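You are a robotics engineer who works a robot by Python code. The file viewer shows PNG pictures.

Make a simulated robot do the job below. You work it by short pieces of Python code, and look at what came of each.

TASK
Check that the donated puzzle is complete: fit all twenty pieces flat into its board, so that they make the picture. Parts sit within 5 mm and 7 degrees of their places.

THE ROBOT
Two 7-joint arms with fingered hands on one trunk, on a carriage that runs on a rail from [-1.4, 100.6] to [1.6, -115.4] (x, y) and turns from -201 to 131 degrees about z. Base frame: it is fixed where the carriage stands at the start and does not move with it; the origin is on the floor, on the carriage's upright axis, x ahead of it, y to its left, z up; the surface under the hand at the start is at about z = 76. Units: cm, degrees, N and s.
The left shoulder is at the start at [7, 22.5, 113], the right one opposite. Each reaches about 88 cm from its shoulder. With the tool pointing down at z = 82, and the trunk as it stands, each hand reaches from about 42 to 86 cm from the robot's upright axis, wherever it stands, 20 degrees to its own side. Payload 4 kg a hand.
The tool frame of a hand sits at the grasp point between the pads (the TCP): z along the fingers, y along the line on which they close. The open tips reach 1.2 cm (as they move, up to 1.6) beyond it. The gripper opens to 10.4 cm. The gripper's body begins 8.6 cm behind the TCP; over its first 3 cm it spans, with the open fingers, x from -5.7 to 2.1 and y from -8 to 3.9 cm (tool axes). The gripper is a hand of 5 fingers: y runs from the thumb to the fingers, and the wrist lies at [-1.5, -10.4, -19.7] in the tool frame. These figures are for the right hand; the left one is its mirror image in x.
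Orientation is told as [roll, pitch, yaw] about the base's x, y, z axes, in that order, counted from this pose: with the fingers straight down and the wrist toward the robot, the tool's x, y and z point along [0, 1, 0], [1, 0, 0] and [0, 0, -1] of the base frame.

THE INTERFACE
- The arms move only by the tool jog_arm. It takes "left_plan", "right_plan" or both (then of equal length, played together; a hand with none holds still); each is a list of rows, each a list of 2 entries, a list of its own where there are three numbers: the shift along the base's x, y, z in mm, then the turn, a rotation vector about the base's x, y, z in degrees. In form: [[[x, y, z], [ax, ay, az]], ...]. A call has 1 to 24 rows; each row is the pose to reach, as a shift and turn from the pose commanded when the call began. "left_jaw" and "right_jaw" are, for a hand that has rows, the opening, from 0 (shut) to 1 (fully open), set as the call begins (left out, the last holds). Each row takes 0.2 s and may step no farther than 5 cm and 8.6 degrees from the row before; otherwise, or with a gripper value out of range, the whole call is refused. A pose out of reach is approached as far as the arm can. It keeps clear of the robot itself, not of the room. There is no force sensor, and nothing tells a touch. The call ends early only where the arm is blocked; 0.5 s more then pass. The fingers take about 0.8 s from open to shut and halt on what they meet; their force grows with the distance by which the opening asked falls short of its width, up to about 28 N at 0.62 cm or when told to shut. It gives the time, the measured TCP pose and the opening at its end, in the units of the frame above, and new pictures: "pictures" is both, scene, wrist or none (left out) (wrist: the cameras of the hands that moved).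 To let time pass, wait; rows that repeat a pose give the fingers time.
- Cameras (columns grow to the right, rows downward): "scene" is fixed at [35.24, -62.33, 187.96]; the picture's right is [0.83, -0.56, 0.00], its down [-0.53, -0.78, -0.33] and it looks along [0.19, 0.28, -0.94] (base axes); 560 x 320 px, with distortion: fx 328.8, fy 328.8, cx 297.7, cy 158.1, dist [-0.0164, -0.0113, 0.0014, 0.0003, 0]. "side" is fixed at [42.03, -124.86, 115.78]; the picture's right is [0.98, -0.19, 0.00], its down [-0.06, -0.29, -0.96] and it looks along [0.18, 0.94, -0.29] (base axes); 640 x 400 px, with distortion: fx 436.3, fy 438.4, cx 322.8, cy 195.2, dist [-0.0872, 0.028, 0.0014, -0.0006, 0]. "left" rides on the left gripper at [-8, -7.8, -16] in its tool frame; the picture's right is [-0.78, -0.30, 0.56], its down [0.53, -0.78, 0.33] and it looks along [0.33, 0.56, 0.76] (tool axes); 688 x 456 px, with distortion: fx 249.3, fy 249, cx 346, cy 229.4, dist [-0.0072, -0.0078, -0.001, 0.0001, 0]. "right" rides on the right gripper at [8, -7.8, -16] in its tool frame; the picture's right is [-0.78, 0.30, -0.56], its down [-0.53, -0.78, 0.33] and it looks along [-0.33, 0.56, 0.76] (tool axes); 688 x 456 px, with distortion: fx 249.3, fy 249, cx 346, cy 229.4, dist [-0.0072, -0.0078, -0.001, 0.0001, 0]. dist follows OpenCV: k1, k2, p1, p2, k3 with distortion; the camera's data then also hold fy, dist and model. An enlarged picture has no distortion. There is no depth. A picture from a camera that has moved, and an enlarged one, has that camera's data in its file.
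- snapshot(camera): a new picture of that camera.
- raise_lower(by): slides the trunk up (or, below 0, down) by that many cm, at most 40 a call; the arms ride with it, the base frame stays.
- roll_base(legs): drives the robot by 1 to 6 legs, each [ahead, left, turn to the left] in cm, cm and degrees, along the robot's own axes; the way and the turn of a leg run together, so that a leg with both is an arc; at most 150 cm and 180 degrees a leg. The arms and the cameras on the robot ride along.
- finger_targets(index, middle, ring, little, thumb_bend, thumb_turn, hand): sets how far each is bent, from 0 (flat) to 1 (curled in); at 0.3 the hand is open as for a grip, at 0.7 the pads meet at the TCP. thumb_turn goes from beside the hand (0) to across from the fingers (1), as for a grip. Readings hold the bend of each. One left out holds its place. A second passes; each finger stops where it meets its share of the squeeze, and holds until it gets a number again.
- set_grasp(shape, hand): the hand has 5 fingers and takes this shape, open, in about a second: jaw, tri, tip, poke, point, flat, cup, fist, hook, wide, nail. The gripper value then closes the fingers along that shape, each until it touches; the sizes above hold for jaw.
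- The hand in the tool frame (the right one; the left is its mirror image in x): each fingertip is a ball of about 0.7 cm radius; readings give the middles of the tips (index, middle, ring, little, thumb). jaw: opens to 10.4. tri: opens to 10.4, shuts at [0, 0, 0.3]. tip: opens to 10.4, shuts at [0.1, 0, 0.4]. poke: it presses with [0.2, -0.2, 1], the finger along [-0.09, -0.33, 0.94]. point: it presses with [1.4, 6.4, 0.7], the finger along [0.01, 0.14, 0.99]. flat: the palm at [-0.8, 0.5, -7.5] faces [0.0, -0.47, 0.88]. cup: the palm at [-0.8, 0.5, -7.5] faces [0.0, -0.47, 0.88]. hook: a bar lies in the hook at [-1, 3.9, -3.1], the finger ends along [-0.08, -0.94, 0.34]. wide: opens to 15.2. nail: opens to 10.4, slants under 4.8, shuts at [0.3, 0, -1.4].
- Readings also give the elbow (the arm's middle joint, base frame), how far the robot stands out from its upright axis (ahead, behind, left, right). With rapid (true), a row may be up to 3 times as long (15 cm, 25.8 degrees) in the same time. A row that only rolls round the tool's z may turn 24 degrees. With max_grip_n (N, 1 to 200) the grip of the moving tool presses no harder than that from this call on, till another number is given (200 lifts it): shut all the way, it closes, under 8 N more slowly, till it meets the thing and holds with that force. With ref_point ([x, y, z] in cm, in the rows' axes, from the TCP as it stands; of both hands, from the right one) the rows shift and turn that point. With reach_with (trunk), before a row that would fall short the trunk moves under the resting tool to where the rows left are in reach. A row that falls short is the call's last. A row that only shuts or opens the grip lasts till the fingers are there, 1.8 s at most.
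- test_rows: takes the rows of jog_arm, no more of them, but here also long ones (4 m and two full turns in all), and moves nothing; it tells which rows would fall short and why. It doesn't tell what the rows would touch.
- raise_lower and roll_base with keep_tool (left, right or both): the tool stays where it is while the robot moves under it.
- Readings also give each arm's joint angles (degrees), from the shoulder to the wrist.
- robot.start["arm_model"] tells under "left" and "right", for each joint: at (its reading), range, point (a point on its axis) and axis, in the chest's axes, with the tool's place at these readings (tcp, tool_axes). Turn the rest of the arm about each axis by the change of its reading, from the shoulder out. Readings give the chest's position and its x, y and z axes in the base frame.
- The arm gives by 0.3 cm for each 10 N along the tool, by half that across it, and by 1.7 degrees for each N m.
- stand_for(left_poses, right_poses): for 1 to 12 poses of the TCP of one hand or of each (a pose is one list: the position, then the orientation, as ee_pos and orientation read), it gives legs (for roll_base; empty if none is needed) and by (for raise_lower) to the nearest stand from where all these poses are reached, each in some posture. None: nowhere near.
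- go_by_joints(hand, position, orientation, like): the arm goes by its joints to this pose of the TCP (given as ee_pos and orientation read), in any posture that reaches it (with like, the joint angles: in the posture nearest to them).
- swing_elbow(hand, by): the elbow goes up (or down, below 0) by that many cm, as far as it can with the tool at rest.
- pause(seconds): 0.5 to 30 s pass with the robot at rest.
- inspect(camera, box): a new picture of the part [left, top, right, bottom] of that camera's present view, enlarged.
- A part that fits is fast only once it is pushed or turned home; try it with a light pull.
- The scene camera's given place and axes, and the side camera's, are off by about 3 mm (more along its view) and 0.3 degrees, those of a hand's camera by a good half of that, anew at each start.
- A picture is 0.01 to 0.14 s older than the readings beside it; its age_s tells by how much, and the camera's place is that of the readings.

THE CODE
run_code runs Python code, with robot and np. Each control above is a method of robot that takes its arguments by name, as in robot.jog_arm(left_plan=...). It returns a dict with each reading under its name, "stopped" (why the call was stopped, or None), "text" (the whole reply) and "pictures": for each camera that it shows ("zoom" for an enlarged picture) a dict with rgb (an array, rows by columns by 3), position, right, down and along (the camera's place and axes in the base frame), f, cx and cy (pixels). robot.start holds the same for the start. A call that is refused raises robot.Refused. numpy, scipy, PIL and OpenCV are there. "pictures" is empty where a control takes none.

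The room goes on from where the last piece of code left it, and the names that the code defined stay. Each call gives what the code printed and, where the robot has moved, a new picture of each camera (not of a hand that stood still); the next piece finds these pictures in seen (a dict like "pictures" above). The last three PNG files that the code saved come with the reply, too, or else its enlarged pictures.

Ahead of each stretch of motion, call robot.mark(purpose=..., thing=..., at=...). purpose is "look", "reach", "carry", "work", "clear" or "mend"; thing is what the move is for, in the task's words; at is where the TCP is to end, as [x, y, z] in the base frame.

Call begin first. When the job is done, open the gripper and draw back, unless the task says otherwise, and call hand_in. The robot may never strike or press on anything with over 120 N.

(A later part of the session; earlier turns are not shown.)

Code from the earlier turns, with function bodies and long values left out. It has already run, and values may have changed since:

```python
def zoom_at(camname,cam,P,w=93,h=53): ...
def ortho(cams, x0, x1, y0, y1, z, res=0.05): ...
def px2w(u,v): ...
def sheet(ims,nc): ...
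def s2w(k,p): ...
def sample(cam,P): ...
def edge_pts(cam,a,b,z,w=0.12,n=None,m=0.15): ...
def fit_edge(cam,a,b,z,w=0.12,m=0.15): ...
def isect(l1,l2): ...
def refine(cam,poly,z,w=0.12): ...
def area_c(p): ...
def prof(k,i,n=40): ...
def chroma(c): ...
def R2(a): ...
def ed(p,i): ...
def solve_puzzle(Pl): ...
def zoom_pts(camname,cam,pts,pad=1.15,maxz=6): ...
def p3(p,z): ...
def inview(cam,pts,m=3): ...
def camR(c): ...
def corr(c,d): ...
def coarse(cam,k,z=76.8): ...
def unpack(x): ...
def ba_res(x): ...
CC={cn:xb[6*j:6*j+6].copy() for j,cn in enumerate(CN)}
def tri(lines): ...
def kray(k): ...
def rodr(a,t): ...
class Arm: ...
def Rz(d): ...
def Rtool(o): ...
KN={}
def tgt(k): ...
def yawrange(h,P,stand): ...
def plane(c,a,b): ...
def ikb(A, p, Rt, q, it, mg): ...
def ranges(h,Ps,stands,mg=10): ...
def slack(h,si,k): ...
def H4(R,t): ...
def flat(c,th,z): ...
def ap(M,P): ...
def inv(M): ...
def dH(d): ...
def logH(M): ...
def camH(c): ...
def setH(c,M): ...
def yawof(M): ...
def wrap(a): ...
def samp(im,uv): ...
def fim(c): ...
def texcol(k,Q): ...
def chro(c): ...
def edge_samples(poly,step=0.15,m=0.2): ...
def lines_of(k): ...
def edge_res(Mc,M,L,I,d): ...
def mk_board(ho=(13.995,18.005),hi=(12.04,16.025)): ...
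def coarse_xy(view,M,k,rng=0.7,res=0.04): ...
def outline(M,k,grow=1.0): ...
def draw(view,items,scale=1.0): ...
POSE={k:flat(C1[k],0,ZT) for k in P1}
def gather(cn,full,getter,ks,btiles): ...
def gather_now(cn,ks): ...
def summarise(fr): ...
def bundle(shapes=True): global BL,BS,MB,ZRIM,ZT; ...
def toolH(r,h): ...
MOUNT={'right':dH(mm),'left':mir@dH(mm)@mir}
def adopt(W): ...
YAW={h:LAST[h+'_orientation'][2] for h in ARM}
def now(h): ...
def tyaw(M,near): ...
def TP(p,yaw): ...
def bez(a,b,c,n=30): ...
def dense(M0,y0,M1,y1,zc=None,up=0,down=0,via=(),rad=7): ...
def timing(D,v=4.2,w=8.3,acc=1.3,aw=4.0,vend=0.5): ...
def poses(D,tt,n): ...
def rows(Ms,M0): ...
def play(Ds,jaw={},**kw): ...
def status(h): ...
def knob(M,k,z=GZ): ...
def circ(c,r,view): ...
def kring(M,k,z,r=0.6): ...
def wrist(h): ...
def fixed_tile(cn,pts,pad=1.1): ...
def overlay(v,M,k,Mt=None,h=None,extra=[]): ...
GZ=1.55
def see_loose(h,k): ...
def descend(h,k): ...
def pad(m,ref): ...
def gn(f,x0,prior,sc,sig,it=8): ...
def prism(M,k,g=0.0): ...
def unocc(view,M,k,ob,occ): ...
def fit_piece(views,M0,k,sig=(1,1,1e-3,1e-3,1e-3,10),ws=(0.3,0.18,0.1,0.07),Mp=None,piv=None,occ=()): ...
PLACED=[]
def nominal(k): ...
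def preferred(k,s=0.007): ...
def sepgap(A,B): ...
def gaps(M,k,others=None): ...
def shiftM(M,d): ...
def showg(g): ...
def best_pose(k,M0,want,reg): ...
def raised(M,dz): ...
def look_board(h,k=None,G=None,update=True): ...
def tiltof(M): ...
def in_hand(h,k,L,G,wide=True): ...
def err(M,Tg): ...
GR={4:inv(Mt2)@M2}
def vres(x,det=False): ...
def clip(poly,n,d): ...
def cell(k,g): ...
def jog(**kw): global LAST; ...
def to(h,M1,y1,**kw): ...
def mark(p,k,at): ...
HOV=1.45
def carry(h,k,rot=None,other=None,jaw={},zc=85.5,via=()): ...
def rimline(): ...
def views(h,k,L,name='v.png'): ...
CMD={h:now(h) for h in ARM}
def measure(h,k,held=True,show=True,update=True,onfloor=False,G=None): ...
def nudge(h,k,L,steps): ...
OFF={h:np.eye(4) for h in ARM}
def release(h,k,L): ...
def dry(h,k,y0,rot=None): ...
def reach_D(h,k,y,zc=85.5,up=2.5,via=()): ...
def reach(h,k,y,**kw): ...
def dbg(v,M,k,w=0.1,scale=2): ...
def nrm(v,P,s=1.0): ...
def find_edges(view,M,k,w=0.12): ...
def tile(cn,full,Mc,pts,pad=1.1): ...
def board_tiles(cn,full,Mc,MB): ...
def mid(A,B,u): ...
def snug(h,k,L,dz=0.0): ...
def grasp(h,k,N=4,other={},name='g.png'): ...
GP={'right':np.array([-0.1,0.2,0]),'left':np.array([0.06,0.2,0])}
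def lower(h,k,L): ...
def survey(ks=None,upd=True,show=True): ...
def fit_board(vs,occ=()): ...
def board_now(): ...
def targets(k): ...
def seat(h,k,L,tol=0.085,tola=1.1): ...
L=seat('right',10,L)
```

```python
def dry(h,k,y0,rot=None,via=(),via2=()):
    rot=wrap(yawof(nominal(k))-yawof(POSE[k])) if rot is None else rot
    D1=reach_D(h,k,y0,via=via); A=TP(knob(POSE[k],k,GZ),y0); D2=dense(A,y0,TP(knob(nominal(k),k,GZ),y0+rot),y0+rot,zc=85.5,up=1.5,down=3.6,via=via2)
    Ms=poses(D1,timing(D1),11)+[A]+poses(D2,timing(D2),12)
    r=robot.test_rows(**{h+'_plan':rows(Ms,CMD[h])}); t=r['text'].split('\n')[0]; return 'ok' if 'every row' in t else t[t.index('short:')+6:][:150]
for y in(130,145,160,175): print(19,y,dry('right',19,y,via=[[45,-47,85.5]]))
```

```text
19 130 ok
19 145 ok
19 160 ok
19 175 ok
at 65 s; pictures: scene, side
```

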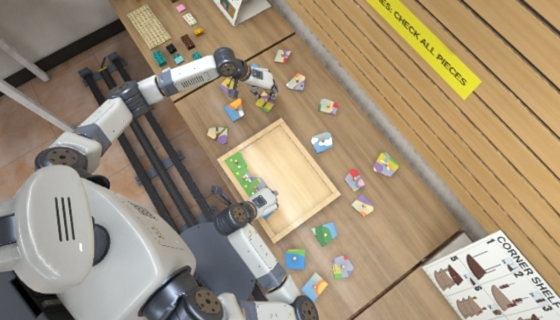

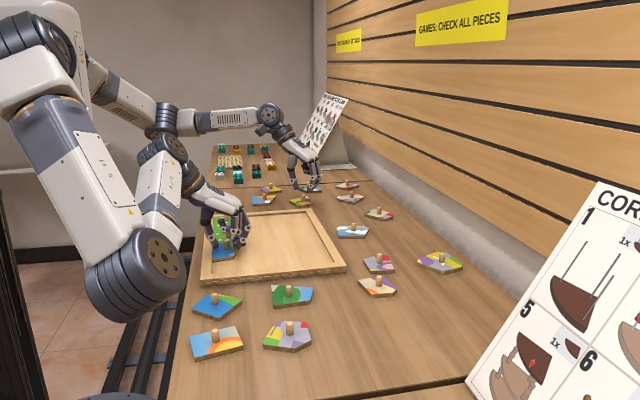

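```python
reach('right',19,155,via=[[45,-47,85.5]]); survey()
grasp('right',19)
carry('right',19,zc=84.5)
L=measure('right',19); views('right',19,L); print(showg(gaps(L['E'],19)))
```

```text
reach 19 rows 22
right [36.77, -57.75, 80.88] [-0.2, 0.2, 154.8] w 2.7 q [35.2, 70.7, -57.6, 117.1, 102.8, -85.9, -102.2] elb [28.17, -86.37, 107.13] chest [0.53, -37.56, 117.11] t 69.7
survey 4:[-0.    0.   -0.01] n[0.03 0.04 0.3 ] 148/150 | 6:[-0.  0.  0.] n[-0.14  0.02 -0.1 ] 138/157 | 15:[-0.03 -0.04  1.7 ] n[-0.12  0.09  1.5 ] 98/157 | 10:[ 0.04 -0.03 -0.06] n[-0.01  0.06 -0.13] 140/177
grasp 19 knob off [ 0.06 -0.05 -0.02] inl 79 shift [ 0.02  0.2  -0.18]
 closed: moved [-0.06  0.02 -1.18] knob [-0.06  0.22 -0.02] 100 102 w 0.46 [[0.78, 1.03, 0.42], [-0.81, 0.97, 0.43], [0.03, -1.03, 0.31]] t 72.5
carry 19 rows 11 err [-0.09 -0.07 -0.   -0.    0.26 -0.05]
right [38.79, -44.73, 80.76] [0.1, 0.1, 104.7] w 0.41 q [35.9, 62.6, -60.2, 123.9, 84.5, -57.0, -43.0] elb [30.35, -83.68, 103.66] chest [0.48, -37.41, 117.09] t 75.1
 cam off [-0.1  -0.06  0.06] rim 372/388 held 100/101 57/65 102/104 |  10:88/88[-0.04 -0.    0.03] 15:73/77[ 0.06 -0.01 -1.56] 6:150/157[ 0.05 -0.01 -0.11] 4:142/142[-0.04 -0.09  0.19]
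 in hand [-0.01 -0.02  0.05 -0.99 -0.66 -0.08] sd tilt [0.19 0.16 0.17]
 from entry [-0.12 -0.03  1.43 -1.18  0.59 -0.09] from final [ 0.26 -0.03  1.43 -1.18  0.59 -0.09] gaps {'near': 0.33, 'right': 0.12, 10: 0.16}
{'near': 0.46, 'right': 0.16, 10: 0.15}
at 75 s; pictures: scene, right, side, g.png, v.png
```

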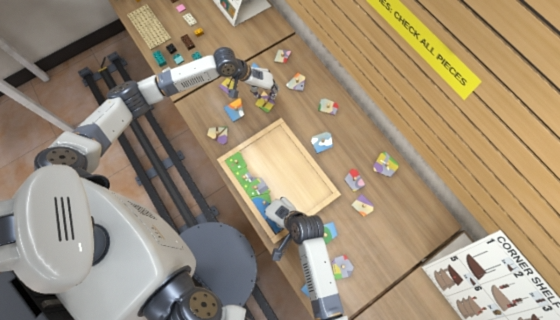

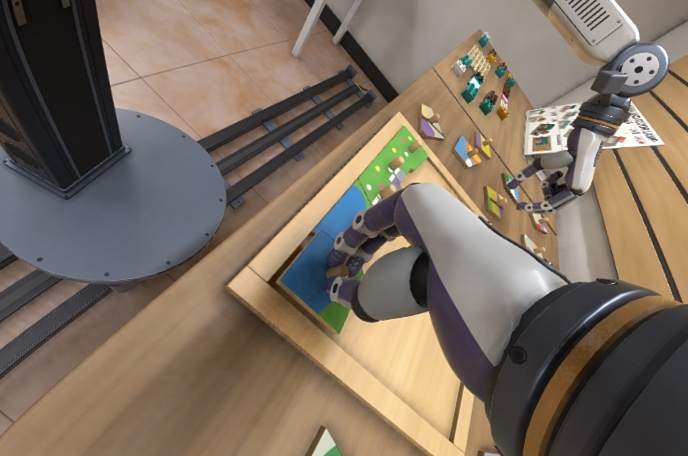

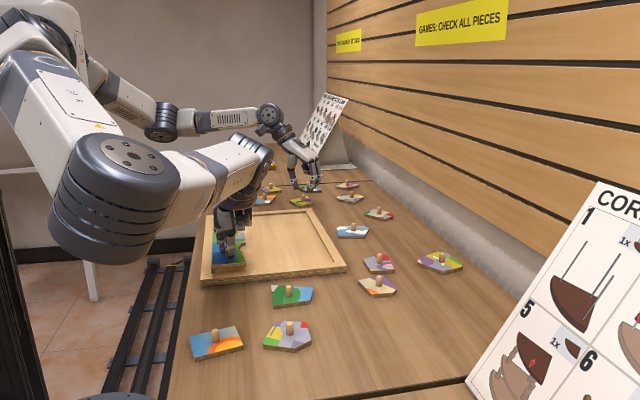

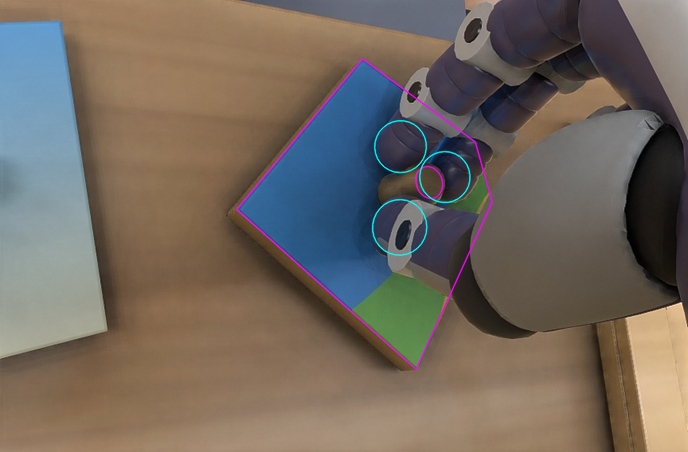

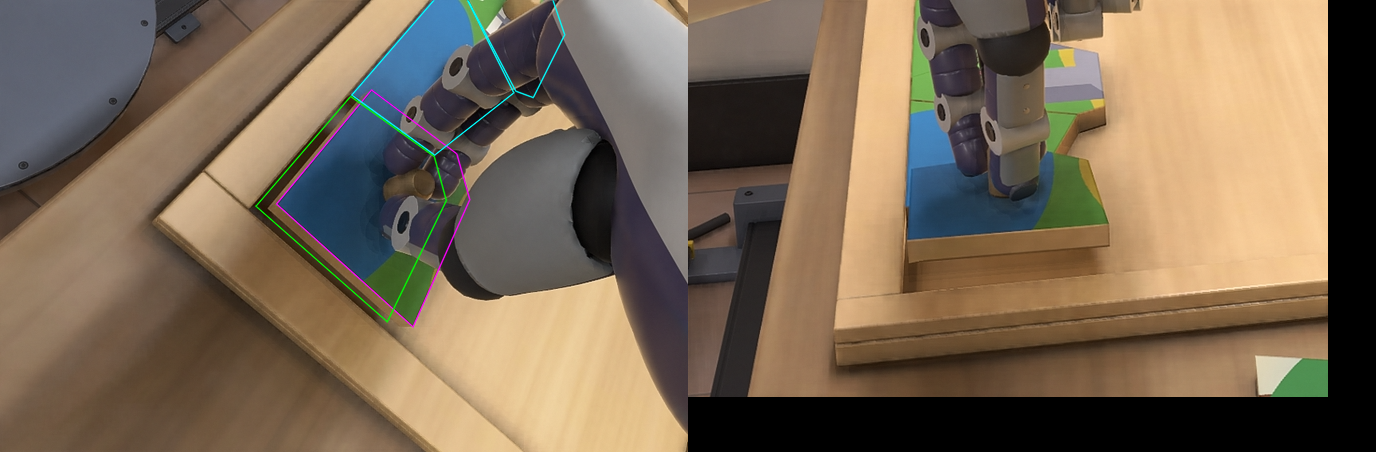

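```python
POSE[15]=shiftM(POSE[15],[0.06,-0.01,-1.56])
def survey(ks=None,upd=True,show=True):
    out=[]
    for j in (PLACED if ks is None else ks):
        P=POSE[j]; v=fixed_tile('scene',outline(P,j,1.3)); M,i=fit_piece([v],P,j,sig=(0.15,0.15,1e-3,1e-3,1e-3,1.5),ws=(0.16,0.1,0.08))
        good=i['inl']>0.8*i['tot'] and i['sd'][:2].max()<0.02; e=err(M,P)[[0,1,5]]
        if good and upd: POSE[j]=mid(P,M,0.5)
        out.append('%d:%s%s n%s'%(j,'' if good else '?',e.round(2),err(POSE[j],nominal(j))[[0,1,5]].round(2)))
    if show: print('survey '+' | '.join(out))
L=seat('right',19,L)
for y in(100,120,140,160): print(18,y,dry('right',18,y))
```

```text
lowered; err [ 0.08 -0.06  0.05  0.09 -0.08 -0.05]
 cam off [-0.06 -0.01 -0.02] rim 362/386 held 99/100 53/58 129/131 |  10:95/95[-0.05  0.01  0.  ] 15:71/72 6:143/151[ 0.06 -0.02 -0.17] 4:135/138
 in hand [-0.    0.01  0.01 -0.09  0.13  0.06] sd tilt [0.2  0.15 0.17]
 from entry [-0.41 -0.05 -0.01  0.04 -0.18 -0.05] from final [-0.03 -0.05 -0.01  0.04 -0.18 -0.05] gaps {'near': 0.04, 'right': 0.11, 10: 0.12}
 cam off [-0.05 -0.02 -0.06] rim 371/391 held 94/94 41/56 117/119 |  10:89/89[-0.04  0.01  0.01] 15:67/68 6:147/151 4:135/138
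 in hand [ 0.   -0.02  0.02 -0.07  0.04  0.03] sd tilt [0.2  0.16 0.17]
 from entry [-0.41 -0.06 -0.02  0.03 -0.09 -0.02] from final [-0.03 -0.06 -0.02  0.03 -0.09 -0.02] gaps {'near': 0.04, 'right': 0.11, 10: 0.13}
18 100 ok
18 120 ok
18 140 ok
18 160 ok
at 78 s; pictures: scene, right, side, v.png
```

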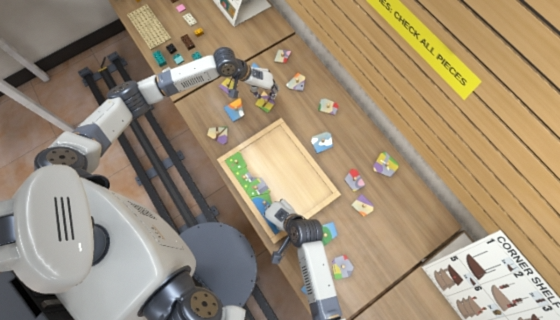

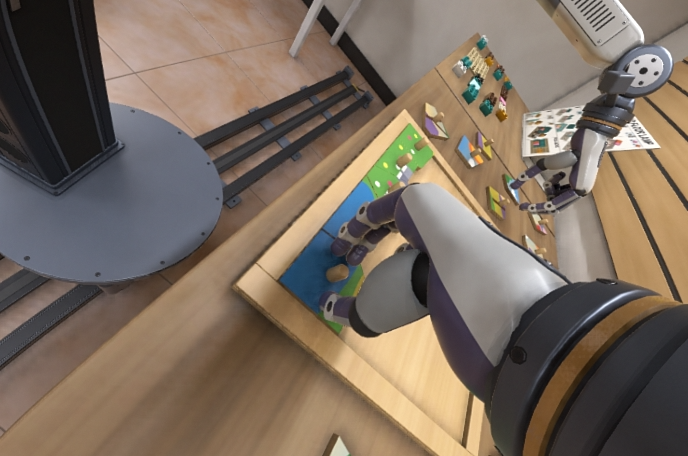

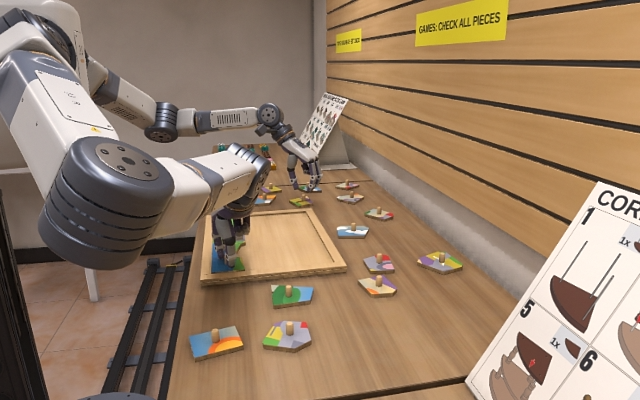

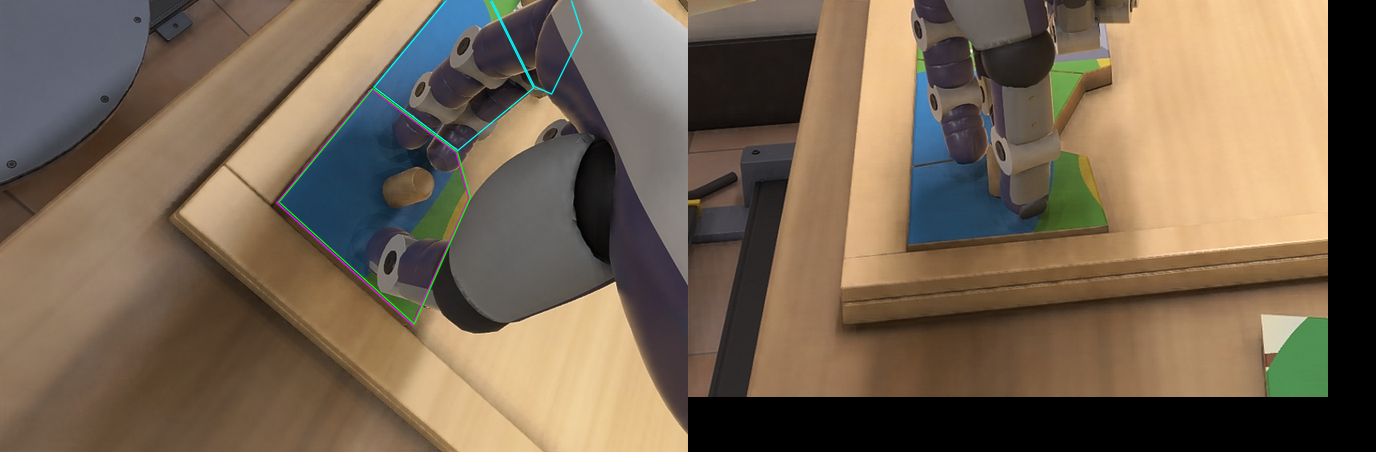

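```python
grasp('left',12,other={'right':reach_D('right',18,120)}); status('right'); survey()
carry('left',12,zc=85)
L=measure('left',12); print(showg(gaps(L['E'],12)))
L=seat('left',12,L)
for y in(-180,-165,-150,-135): print(13,y,dry('left',13,y,166))
for y in(50,70,90): print(13,y,dry('left',13,y,-194))
```

```text
grasp 12 knob off [-0.06 -0.17 -0.27] inl 73 shift [ 0.04 -0.02  0.03]
 closed: moved [-0.09  0.07 -1.63] knob [ 0.01 -0.07 -0.27] 69 92 w 0.25 [[-0.99, 0.7, 0.41], [0.84, 0.8, 0.5], [0.0, -1.13, 0.23]] t 82.3
right [47.85, -68.88, 80.9] [0.3, 0.1, 120.0] w 2.65 q [32.2, 78.0, -50.6, 91.7, 116.3, -79.2, -103.9] elb [26.16, -88.05, 110.78] chest [0.47, -37.42, 117.09] t 82.3
survey 4:[ 0.04  0.09 -0.19] n[ 0.01 -0.    0.39] | 6:[-0.06  0.02  0.17] n[-0.11  0.01 -0.19] | 15:?[-0.06  0.01  1.56] n[-0.06  0.08 -0.06] | 10:?[-0.   -0.   -0.01] n[-0.01  0.06 -0.13] | 19:?[ 0.03 -0.    0.05] n[-0.05  0.01 -0.02]
carry 12 rows 11 err [ 0.01  0.08 -0.14 -0.04 -0.07 -0.01]
left [44.12, -19.21, 80.46] [-0.1, -0.2, -54.4] w 0.29 q [38.5, 39.7, -55.3, 110.1, 62.3, -62.6, -14.1] elb [14.41, 10.22, 96.74] chest [0.57, -37.34, 116.95] t 84.9
 cam off [0.06 0.03 0.18] rim 459/467 held 94/95 63/76 11/14 |  4:147/150[-0.04 -0.02 -0.28] 6:152/157 15:139/156[-0.01  0.04 -0.16] 10:173/177[-0.04  0.04  0.  ] 7:49/49
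 in hand [ 0.12 -0.1   0.01 -1.11 -1.58  4.32] sd tilt [0.67 0.75 0.22]
 from entry [ 0.23 -0.25  1.4  -1.67 -1.08  4.45] from final [ 0.42 -0.4   1.4  -1.67 -1.08  4.61] gaps {'left': 0.17, 4: 0.3}
{'left': 0.22, 4: 0.21}
 lowered; err [ 0.01  0.    0.12 -0.08  0.03  0.09]
 cam off [ 0.09 -0.17 -0.1 ] rim 410/425 held 89/99 83/93 84/86 |  4:140/150 6:146/157 15:135/155[ 0.    0.04 -0.15] 10:175/177[-0.03  0.04  0.01] 7:65/65
 in hand [ 0.07  0.02 -0.15 -0.06 -0.2  -0.06] sd tilt [0.36 0.3  0.17]
 from entry [-0.13  0.12 -0.02 -0.1  -0.07 -0.15] from final [ 0.07 -0.03 -0.02 -0.1  -0.07  0.01] gaps {'left': 0.1, 4: 0.07}
 cam off [0.09 0.14 0.03] rim 395/407 held 80/87 71/76 68/76 |  4:137/150 6:150/157 15:133/156[-0.    0.04 -0.16] 10:174/177[-0.04  0.05  0.02] 7:67/67
 in hand [-0.    0.03  0.07 -0.03 -0.02  0.06] sd tilt [0.41 0.31 0.19]
 from entry [-0.13  0.18 -0.05 -0.12  0.01 -0.09] from final [ 0.07  0.03 -0.05 -0.12  0.01  0.07] gaps {'left': 0.04, 4: 0.07}
13 -180  row 10, 11, 12, 13, 14 (row 10: joint 6, 7 at its end (1 is at the shoulder); short by 3.1 cm and 11.0 degrees; another posture of the arm reaches th
13 -165  row 10, 11, 12, 13 (row 10: joint 6, 7 at its end (1 is at the shoulder); short by 2.0 cm and 6.0 degrees; another posture of the arm reaches the las
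13 -150  row 10, 11, 12, 13 (row 10: joint 6 at its end (1 is at the shoulder); short by 2.3 cm and 6.0 degrees; another posture of the arm reaches the last p
13 -135  row 10, 11, 12, 13 (row 10: joint 6 at its end (1 is at the shoulder); short by 1.8 cm and 4.0 degrees; another posture of the arm reaches the last p
13 50 ok
13 70 ok
13 90 ok
at 88 s; pictures: scene, right, left, side, g.png, v.png
```

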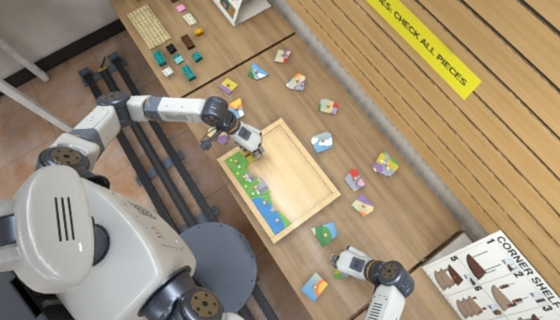

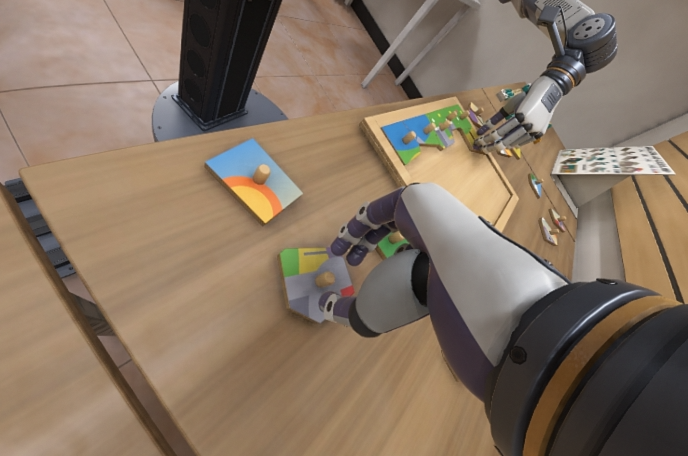

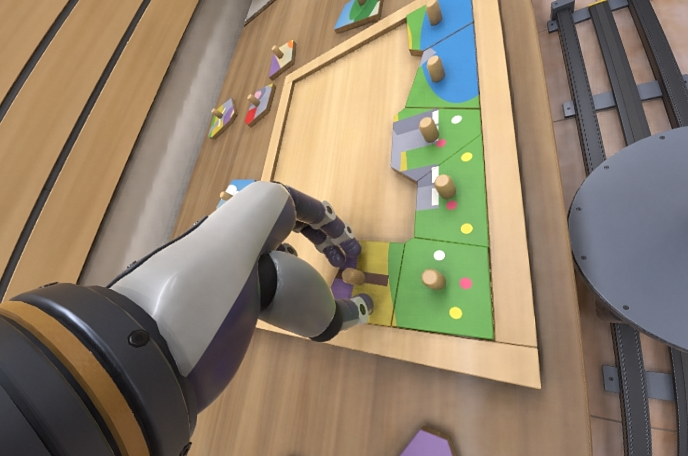

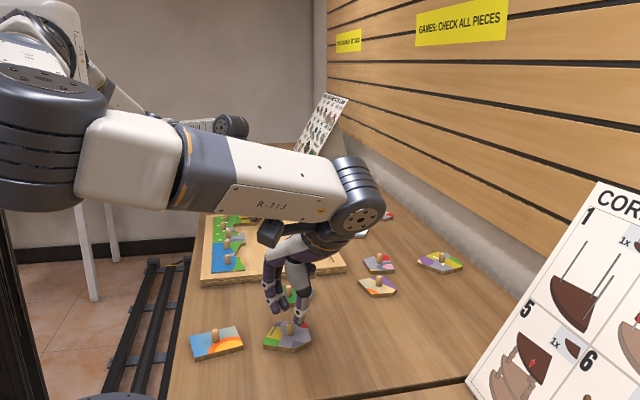

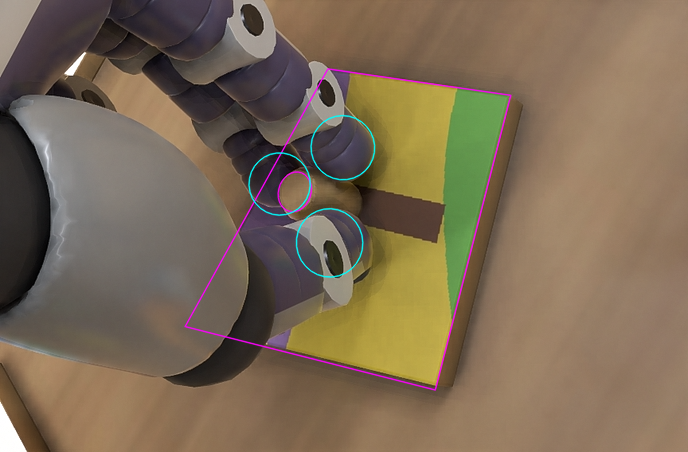

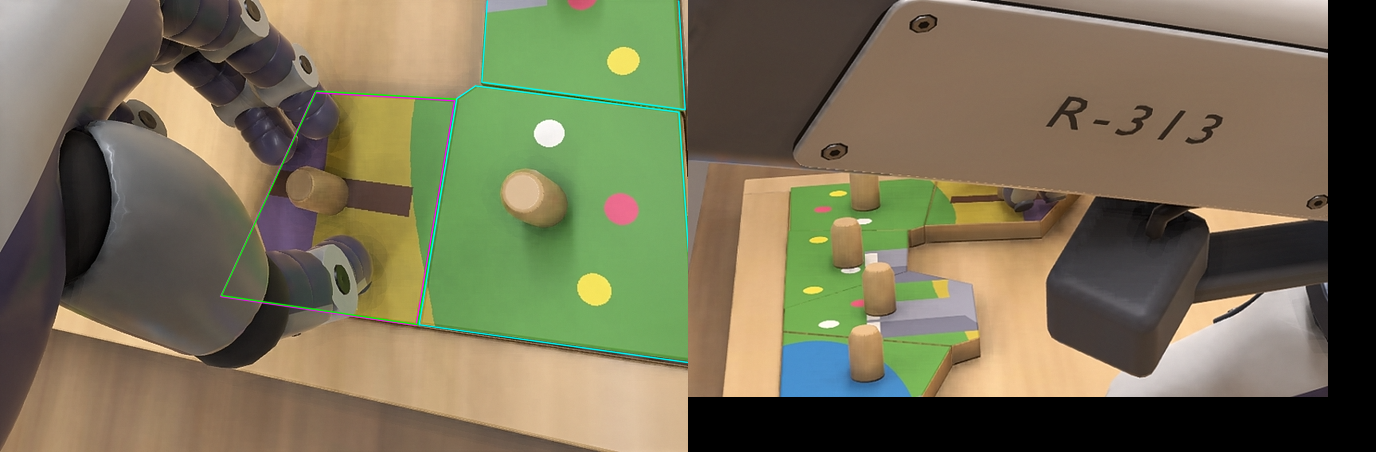

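```python
def wrist(h):
    full=robot.snapshot(camera=h)['pictures'][h]; Mt=camH(full)@inv(MOUNT[h])
    d=CMD[h][:3,3]-Mt[:3,3]
    if np.abs(d).max()<0.45: Mt[:3,3]+=0.6*d
    return full,Mt@MOUNT[h]@dH(CC[h]),Mt
def see_loose(h,k):
    full,Mc,Mt=wrist(h); v=tile(h,full,Mc,outline(POSE[k],k,1.3)); M0=coarse_xy(v,POSE[k],k,0.6)
    c=[fit_piece([v],shiftM(M0,[0,0,a]),k,ws=(0.22,0.14,0.1,0.07)) for a in(0,-2.5,2.5)]
    M,info=max(c,key=lambda t:t[1]['inl']); return M,info,Mt,v
grasp('right',18,other={'left':reach_D('left',13,60)}); status('left')
carry('right',18)
L=measure('right',18); print(showg(gaps(L['E'],18)))
L=seat('right',18,L)
for y in(20,35,50,65): print(8,y,dry('right',8,y))
```

```text
grasp 18 knob off [ 0.05 -0.02  0.05] inl 76 shift [ 0.06  0.2  -0.25]
 closed: moved [ 0.19  0.03 -0.16] knob [-0.23  0.09  0.05] 80 85 w 0.29 [[0.86, 0.68, 0.41], [-0.86, 0.86, 0.4], [-0.03, -1.09, 0.32]] t 94.1
left [51.08, 10.25, 80.99] [-0.1, 0.1, 59.9] w 2.71 q [37.1, 40.1, -39.6, 93.4, 16.3, -90.9, 74.8] elb [13.82, 10.57, 96.33] chest [0.53, -37.45, 116.86] t 94.1
carry 18 rows 16 err [ 0.05  0.06  0.02 -0.24 -0.15 -0.17]
right [43.2, -25.37, 80.98] [0.0, 0.2, 52.5] w 0.19 q [41.1, 26.8, -67.2, 117.0, 27.8, -74.8, 37.1] elb [36.19, -65.77, 93.76] chest [0.54, -37.45, 116.91] t 97.7
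 cam off [ 0.07 -0.05  0.14] rim 230/230 held 74/84 14/23 47/49 |  6:140/157 12:112/130 15:141/155 4:150/150 16:159/162 14:162/163
 in hand [-0.04  0.03  0.    0.65  0.27 -3.45] sd tilt [0.45 0.39 0.35]
 from entry [ 0.18  0.02  1.63  0.18 -0.5  -3.41] from final [ 0.56 -0.12  1.63  0.18 -0.5  -3.34] gaps {4: 0.36, 15: 0.26, 12: -0.01}
{4: 0.34, 6: 0.52, 15: 0.2, 12: 0.2}
 lowered; err [-0.02  0.03  0.02 -0.08  0.14 -0.1 ]
 cam off [ 0.02 -0.09  0.11] rim 151/158 held 84/84 14/32 42/42 |  6:157/157[-0.04  0.02  0.22] 12:134/144 15:136/154 4:149/150[-0.05  0.03 -0.02] 16:157/158 14:164/164
 in hand [-0.    0.03  0.01 -0.19  0.26  0.14] sd tilt [0.46 0.39 0.32]
 from entry [-0.44  0.14 -0.01  0.21  0.34 -0.09] from final [-0.05  0.   -0.01  0.21  0.34 -0.02] gaps {4: -0.03, 6: 0.09, 15: 0.05, 12: 0.08}
 cam off [-0.02 -0.05  0.01] rim 155/158 held 73/73 18/32 32/33 |  6:157/157[-0.04  0.02  0.22] 12:127/131 15:137/155 4:149/150[-0.05  0.04 -0.06] 16:158/159 14:158/158
 in hand [0.06 0.07 0.05 0.43 0.16 0.23] sd tilt [0.43 0.28 0.32]
 from entry [-0.41  0.16 -0.08  0.51  0.08  0.18] from final [-0.03  0.01 -0.08  0.51  0.08  0.25] gaps {4: -0.03, 6: 0.1, 15: 0.07, 12: 0.07}
8 20 ok
8 35 ok
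8 50 ok
8 65 ok
at 100 s; pictures: scene, right, left, side, g.png, v.png
```

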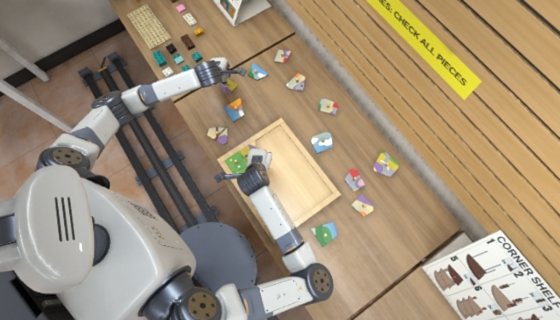

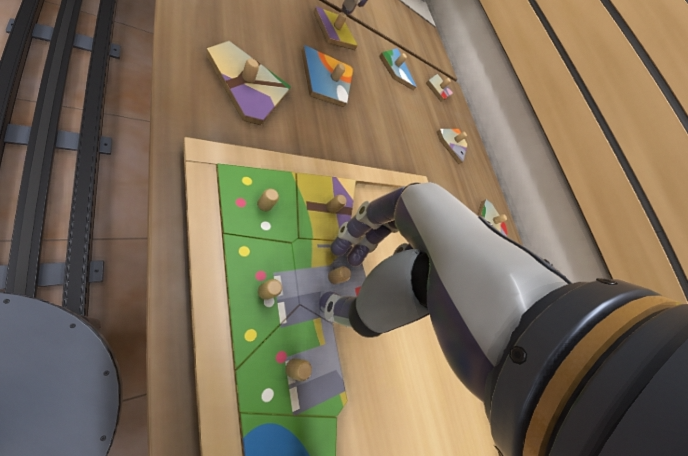

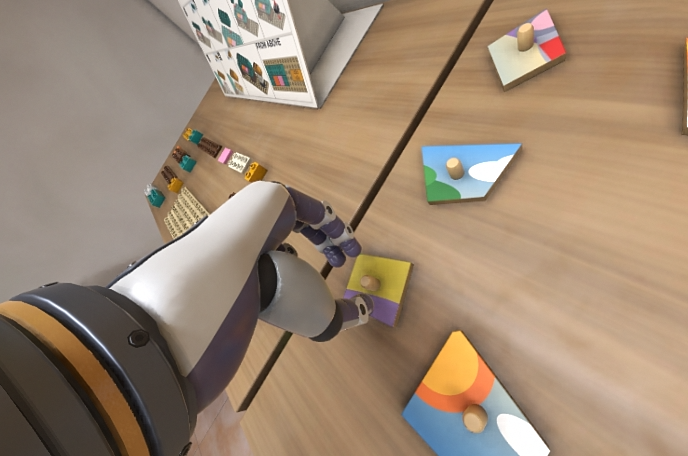

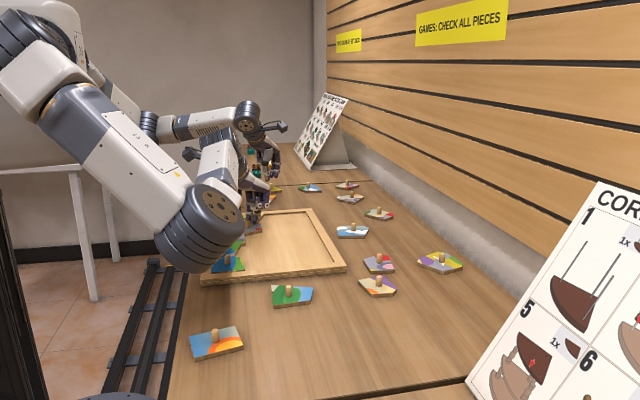

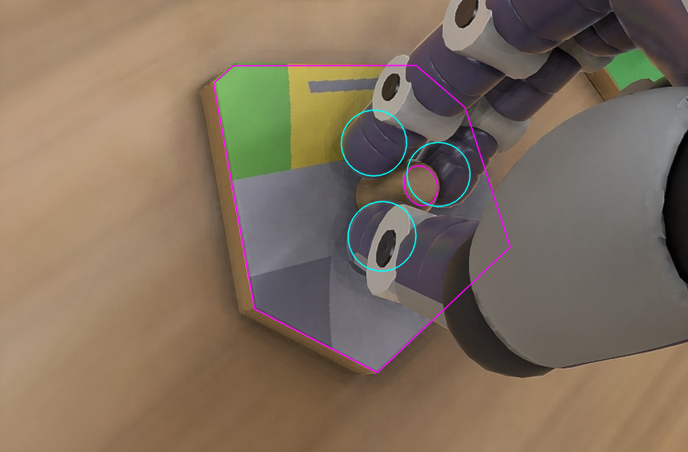

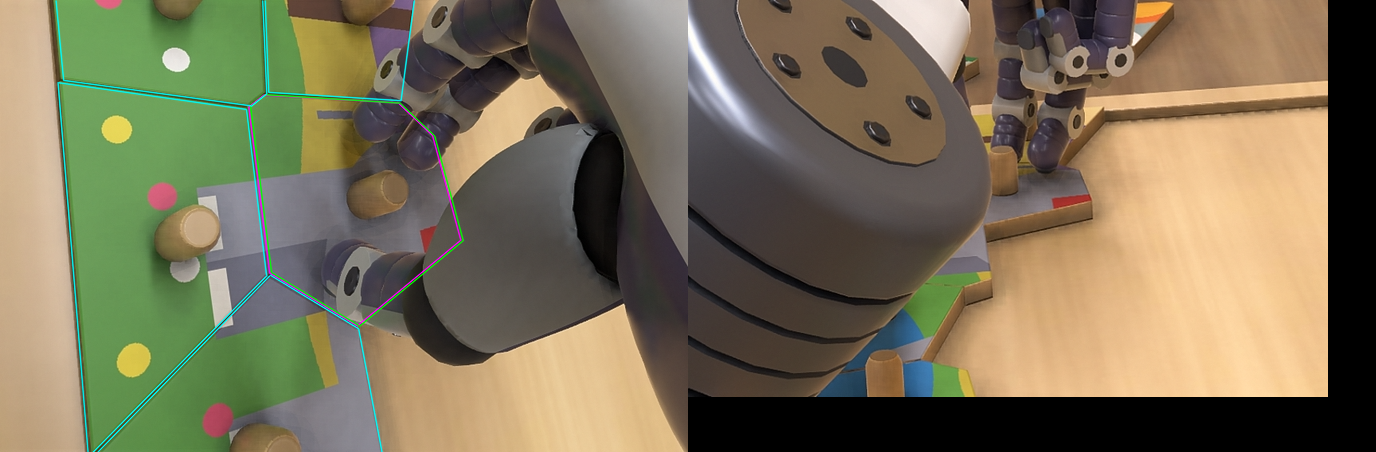

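```python
GP['right']=np.array([-0.14,0.16,0])
def hover_ok(h,k):
    L=measure(h,k); n=len(find_edges(L['v'],L['M'],k,0.12)[0])
    if L['inl'][1]<0.75*n or L['inl'][1]<45:
        print(' weak fit, trying other turns'); Pv=H4(np.eye(3),[*KN[k],1.2])
        c=[L]+[measure(h,k,G=GR[k]@Pv@H4(Rz(a),[0,0,0])@inv(Pv),update=False) for a in(-5,5)]; L=max(c,key=lambda l:sum(l['inl'][1:]))
        n=len(find_edges(L['v'],L['M'],k,0.12)[0])
        if L['inl'][1]<0.7*n or L['inl'][1]<40: views(h,k,L); raise RuntimeError('weak fit')
    print(' entry gaps',showg(gaps(L['E'],k))); return L
reach('right',8,45); survey(show=False); grasp('right',8); carry('right',8,zc=85)
L=seat('right',8,hover_ok('right',8))
for y in(-20,-10,0,10,20): print(5,y,dry('right',5,y))
```

```text
reach 8 rows 14
right [68.6, -47.42, 80.85] [0.2, 0.1, 45.2] w 2.64 q [47.4, 45.1, -51.3, 82.2, 64.8, -54.4, -5.9] elb [37.06, -75.21, 100.94] chest [0.52, -37.51, 117.1] t 103.6
grasp 8 knob off [-0.08  0.09 -0.01] inl 81 shift [-0.05  0.01  0.1 ]
 closed: moved [ 0.05  0.04 -1.77] knob [-0.21  0.31  0.01] 90 92 w 0.24 [[0.86, 0.86, 0.36], [-0.89, 1.16, 0.45], [0.02, -0.85, 0.32]] t 105.9
carry 8 rows 13 err [-0.01 -0.02  0.13  0.08 -0.31 -0.03]
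right [44.76, -31.11, 80.98] [-0.1, -0.2, 48.8] w 0.31 q [37.8, 35.7, -63.5, 121.7, 28.6, -72.7, 37.3] elb [34.89, -71.15, 94.83] chest [0.5, -37.41, 117.0] t 108.9
 cam off [ 0.   -0.04  0.06] rim 313/314 held 90/95 6/19 106/117 |  15:151/157 18:114/143[-0.04 -0.01 -0.27] 6:152/157[0.04 0.03 0.22] 12:157/161 4:149/150[-0.05  0.04 -0.06]
 in hand [-0.    0.03  0.05 -0.87  2.15 -1.95] sd tilt [0.15 0.2  0.21]
 from entry [-0.01  0.09  1.6  -0.99  1.93 -1.97] from final [ 0.13 -0.03  1.6  -0.99  1.93 -1.99] gaps {15: 0.11, 18: 0.07}
 entry gaps {15: 0.22, 18: 0.22}
 lowered; err [-0.04 -0.05  0.12  0.07 -0.28 -0.01]
 cam off [-0.02 -0.01  0.05] rim 295/295 held 90/95 8/23 106/108 |  15:152/155 18:122/146 6:120/157 12:156/161 4:150/150[-0.05  0.03 -0.05]
 in hand [-0.01 -0.03  0.06 -0.79 -0.76 -0.08] sd tilt [0.16 0.23 0.2 ]
 from entry [-0.17  0.03  0.04 -0.67 -0.83  0.01] from final [-0.03 -0.09  0.04 -0.67 -0.83 -0.  ] gaps {15: 0.05, 18: 0.13}
 snugged
 cam off [-0.01 -0.07  0.01] rim 293/293 held 86/95 8/25 106/112 |  15:150/156 18:121/146[-0.04 -0.01 -0.17] 6:117/157 12:156/160 4:150/150[-0.05  0.03 -0.06]
 in hand [ 0.   -0.01  0.02  0.62  0.75  0.28] sd tilt [0.16 0.23 0.2 ]
 from entry [-0.16  0.09 -0.03 -0.05 -0.06  0.29] from final [-0.01 -0.02 -0.03 -0.05 -0.06  0.28] gaps {15: 0.05, 18: 0.08}
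 cam off [-0.01 -0.04 -0.03] rim 291/293 held 75/85 8/24 94/99 |  15:153/156 18:120/146[-0.04 -0.01 -0.16] 6:135/157 12:154/160 4:150/150[-0.06  0.03 -0.06]
 in hand [-0.01 -0.04  0.05 -0.09  0.19  0.02] sd tilt [0.19 0.3  0.21]
 from entry [-0.16  0.08 -0.03 -0.16  0.14  0.32] from final [-0.02 -0.03 -0.03 -0.16  0.14  0.31] gaps {15: 0.04, 18: 0.09}
5 -20 ok
5 -10 ok
5 0 ok
5 10 ok
5 20 ok
at 112 s; pictures: scene, right, side, g.png, v.png
```

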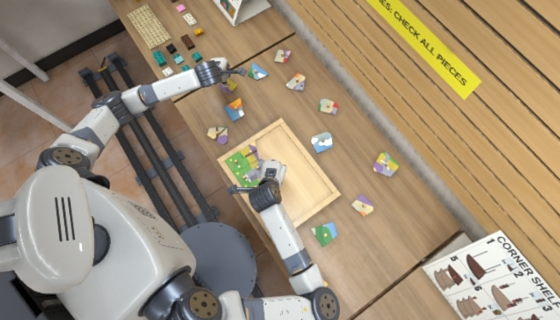

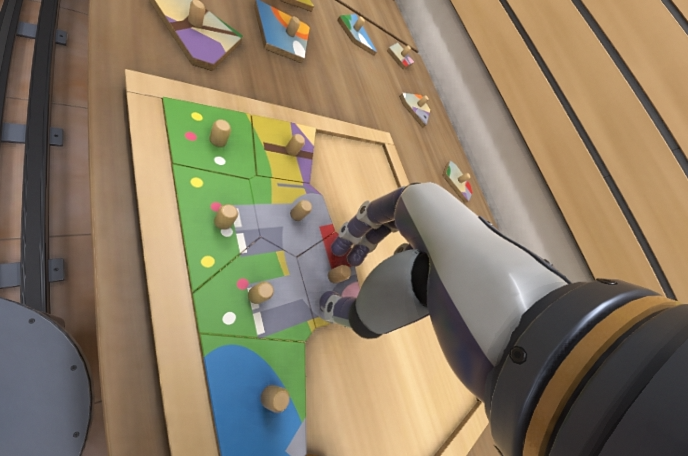

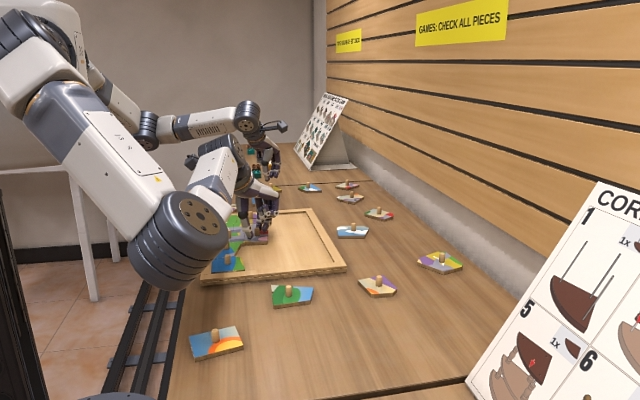

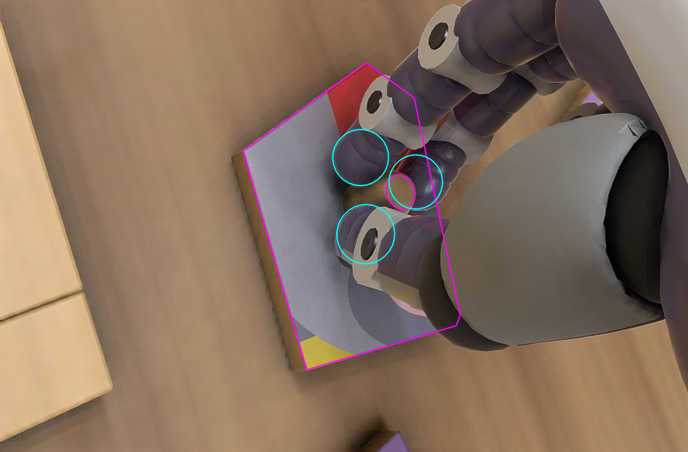

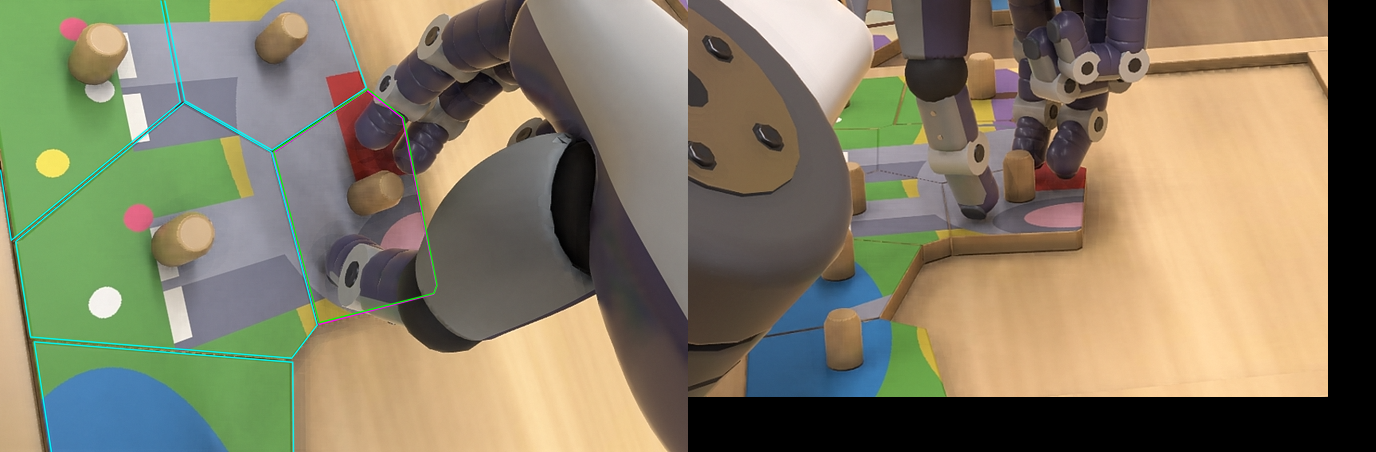

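```python
reach('right',5,0); survey(show=False); grasp('right',5); carry('right',5)
L=seat('right',5,hover_ok('right',5))
for y in(-40,-20,0,20): print(9,y,dry('right',9,y))
print(dry('left',13,60,-194))
```

```text
reach 5 rows 16
right [81.41, -49.63, 80.93] [-0.1, -0.1, 0.0] w 2.94 q [57.4, 27.2, -48.5, 53.1, 32.6, -58.9, 34.2] elb [42.23, -65.06, 101.45] chest [0.64, -37.42, 117.07] t 116.0
grasp 5 knob off [ 0.02  0.04 -0.02] inl 101 shift [-0.03  0.05  0.01]
 closed: moved [-0.05 -0.03 -0.03] knob [-0.14  0.15 -0.01] 115 117 w 0.37 [[0.82, 0.87, 0.43], [-0.94, 0.93, 0.42], [-0.02, -0.97, 0.27]] t 118.9
carry 5 rows 24 err [-0.03  0.05 -0.15  0.03  0.08 -0.11]
right [44.37, -38.4, 80.73] [-0.3, 0.0, 159.7] w 0.4 q [49.3, 33.0, -60.6, 93.8, 94.2, -97.7, -91.4] elb [39.03, -68.73, 98.35] chest [0.59, -37.46, 116.88] t 124.2
 cam off [ 0.03 -0.14 -0.04] rim 197/197 held 98/115 81/99 123/137 |  10:91/91 8:16/19 19:142/144
 in hand [ 0.05  0.01 -0.02 -0.22  2.29  0.4 ] sd tilt [0.33 0.21 0.17]
 from entry [ 0.02 -0.1   1.33 -0.6  -2.1   0.34] from final [ 0.36 -0.32  1.33 -0.6  -2.1   0.68] gaps {15: 0.46, 10: 0.41, 19: 0.12, 8: 0.28}
 entry gaps {15: 0.37, 10: 0.38, 19: 0.2, 8: 0.2}
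 lowered; err [-0.16  0.07  0.05  0.03 -0.11  0.08]
 cam off [ 0.01 -0.09 -0.07] rim 173/173 held 109/115 92/99 114/135 |  10:112/113 8:32/34 19:152/155
 in hand [ 0.01 -0.02 -0.06  0.44  0.72 -0.1 ] sd tilt [0.2  0.18 0.17]
 from entry [-0.37  0.26  0.01 -0.63 -0.6  -0.27] from final [-0.02  0.04  0.01 -0.63 -0.6   0.06] gaps {15: -0.04, 10: -0.02, 19: 0.2, 8: -0.04}
 cam off [ 0.01 -0.09 -0.07] rim 171/171 held 100/103 88/93 109/130 |  10:102/104 8:17/21 19:153/155
 in hand [-0.04  0.01 -0.07 -0.16 -0.57  0.06] sd tilt [0.16 0.19 0.18]
 from entry [-0.35  0.26 -0.05 -0.24 -0.19 -0.22] from final [-0.    0.03 -0.05 -0.24 -0.19  0.11] gaps {15: -0.03, 10: -0.01, 19: 0.21, 8: -0.04}
9 -40  row 10, 11, 12, 13, 14 (row 10: joint 6, 7 at its end (1 is at the shoulder); short by 1.4 cm and 128.0 degrees; another posture of the arm reaches t
9 -20 ok
9 0 ok
9 20 ok
 row 21, 22, 23, 24 (row 21: the arm would meet the other arm; short by 1.1 cm and 4.0 degrees; the last pose is in reach with the trunk moved by -20.
at 127 s; pictures: scene, right, side, g.png, v.png
```

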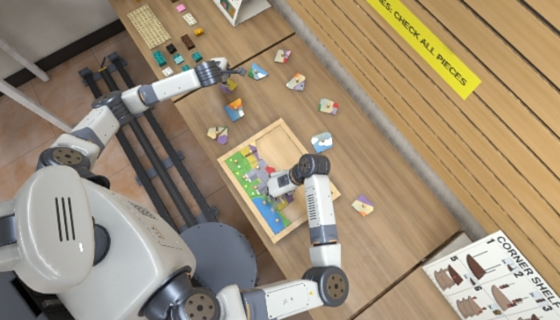

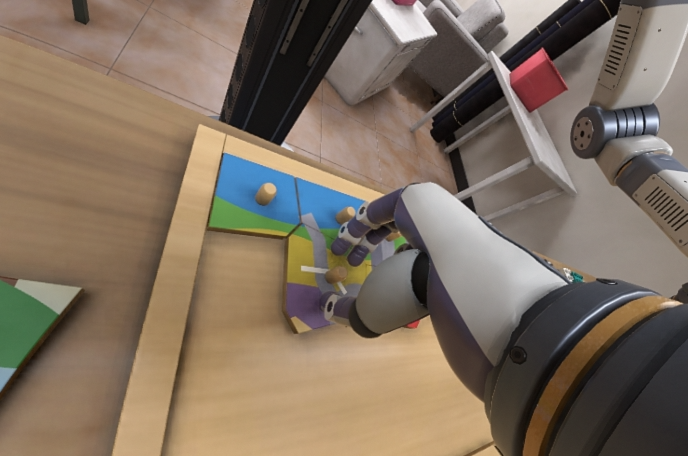

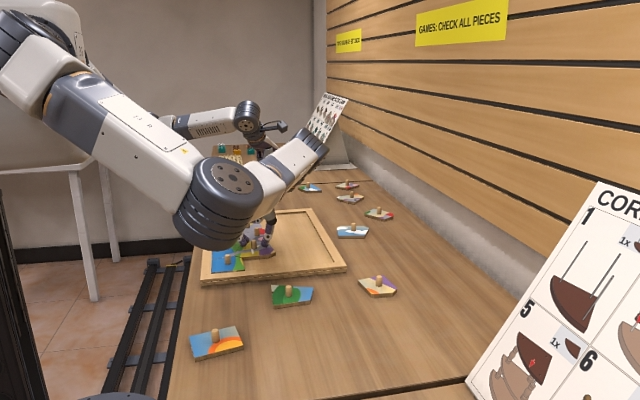

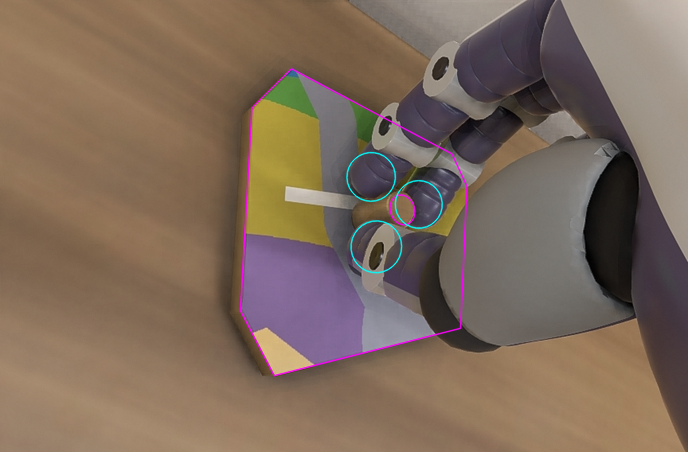

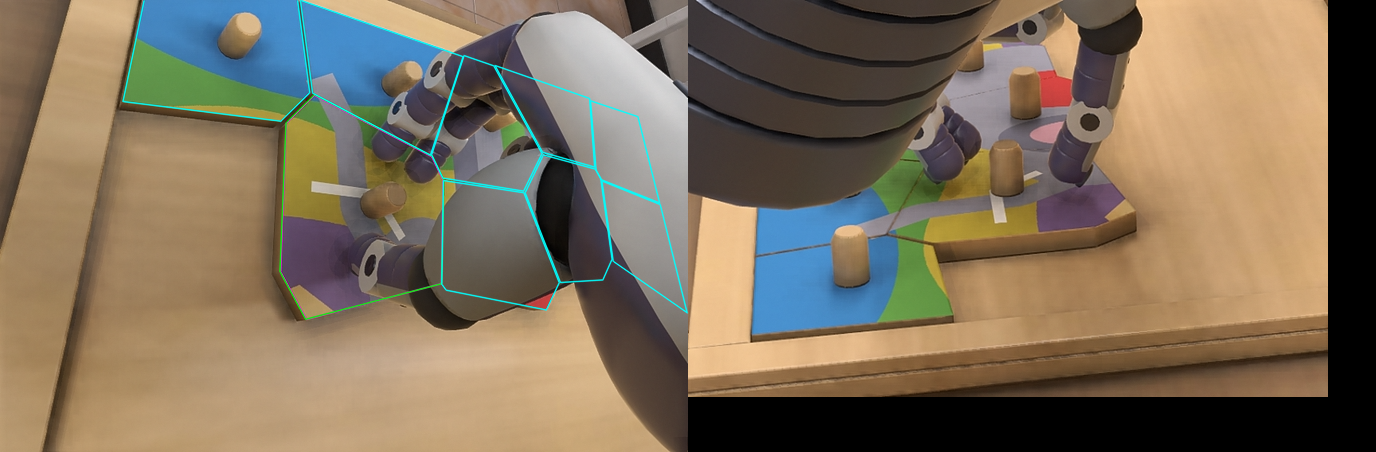

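```python
grasp('left',13,other={'right':to('right',TP([67,-66,86.5],0),0,zc=86.5,up=2.5)}); status('right'); survey()
def dry_carry(h,k,rot=None,zc=85.5):
    F,E=targets(k); Tt=inv(OFF[h])@raised(E,HOV)@inv(GR[k]); r0=wrap(tyaw(Tt,0)-YAW[h]); y1=YAW[h]+(r0 if rot is None else rot+wrap(r0-rot))
    D=to(h,Tt,y1,zc=zc,up=1.5,down=2.2); Ms=poses(D,timing(D),22)+[raised(Tt,-1.5)]
    t=robot.test_rows(**{h+'_plan':rows(Ms,CMD[h])})['text'].split('\n')[0]; print(t); return 'every row' in t
if dry_carry('left',13,-194):
    carry('left',13,rot=-194); L=hover_ok('left',13); views('left',13,L)
```

```text
grasp 13 knob off [0.05 0.03 0.04] inl 63 shift [-0.01  0.01 -0.09]
 closed: moved [-0.07 -0.23 -0.56] knob [ 0.05 -0.01  0.04] 75 78 w 0.54 [[-0.86, 0.59, 0.42], [0.7, 0.95, 0.39], [0.01, -1.25, 0.21]] t 133.6
right [66.98, -65.84, 86.48] [0.2, 0.0, 0.1] w 2.66 q [34.8, 65.7, -37.7, 98.4, 47.2, -63.2, 41.3] elb [29.67, -85.03, 105.7] chest [0.46, -37.38, 117.01] t 133.6
survey 4:?[-0.06  0.08 -0.22] n[ 0.01 -0.    0.39] | 6:[-0.01  0.02 -0.04] n[-0.14  0.04 -0.07] | 15:[-0.05  0.15 -0.06] n[-0.12  0.11  0.02] | 10:?[-0.09  0.05  0.5 ] n[-0.01  0.06 -0.13] | 19:?[ 0.   -0.01  0.06] n[-0.03  0.01  0.01] | 12:?[-0.01  0.03 -0.07] n[0.   0.05 0.07] | 18:?[-0.    0.07 -0.21] n[-0.09  0.07  0.25] | 8:?[-0.01  0.11 -0.11] n[-0.09  0.07  0.33] | 5:?[0.03 0.02 0.01] n[-0.07  0.19  0.11]
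left hand would fall short: row 19, 20, 21, 22, 23 (row 19: the arm would meet the robot's body; short by 1.5 cm and 157.0 degrees; another posture of the arm reaches the last pose; with reach_with the robot looks for a place from which the rows are in reach)
at 134 s; pictures: scene, right, left, side, g.png
```

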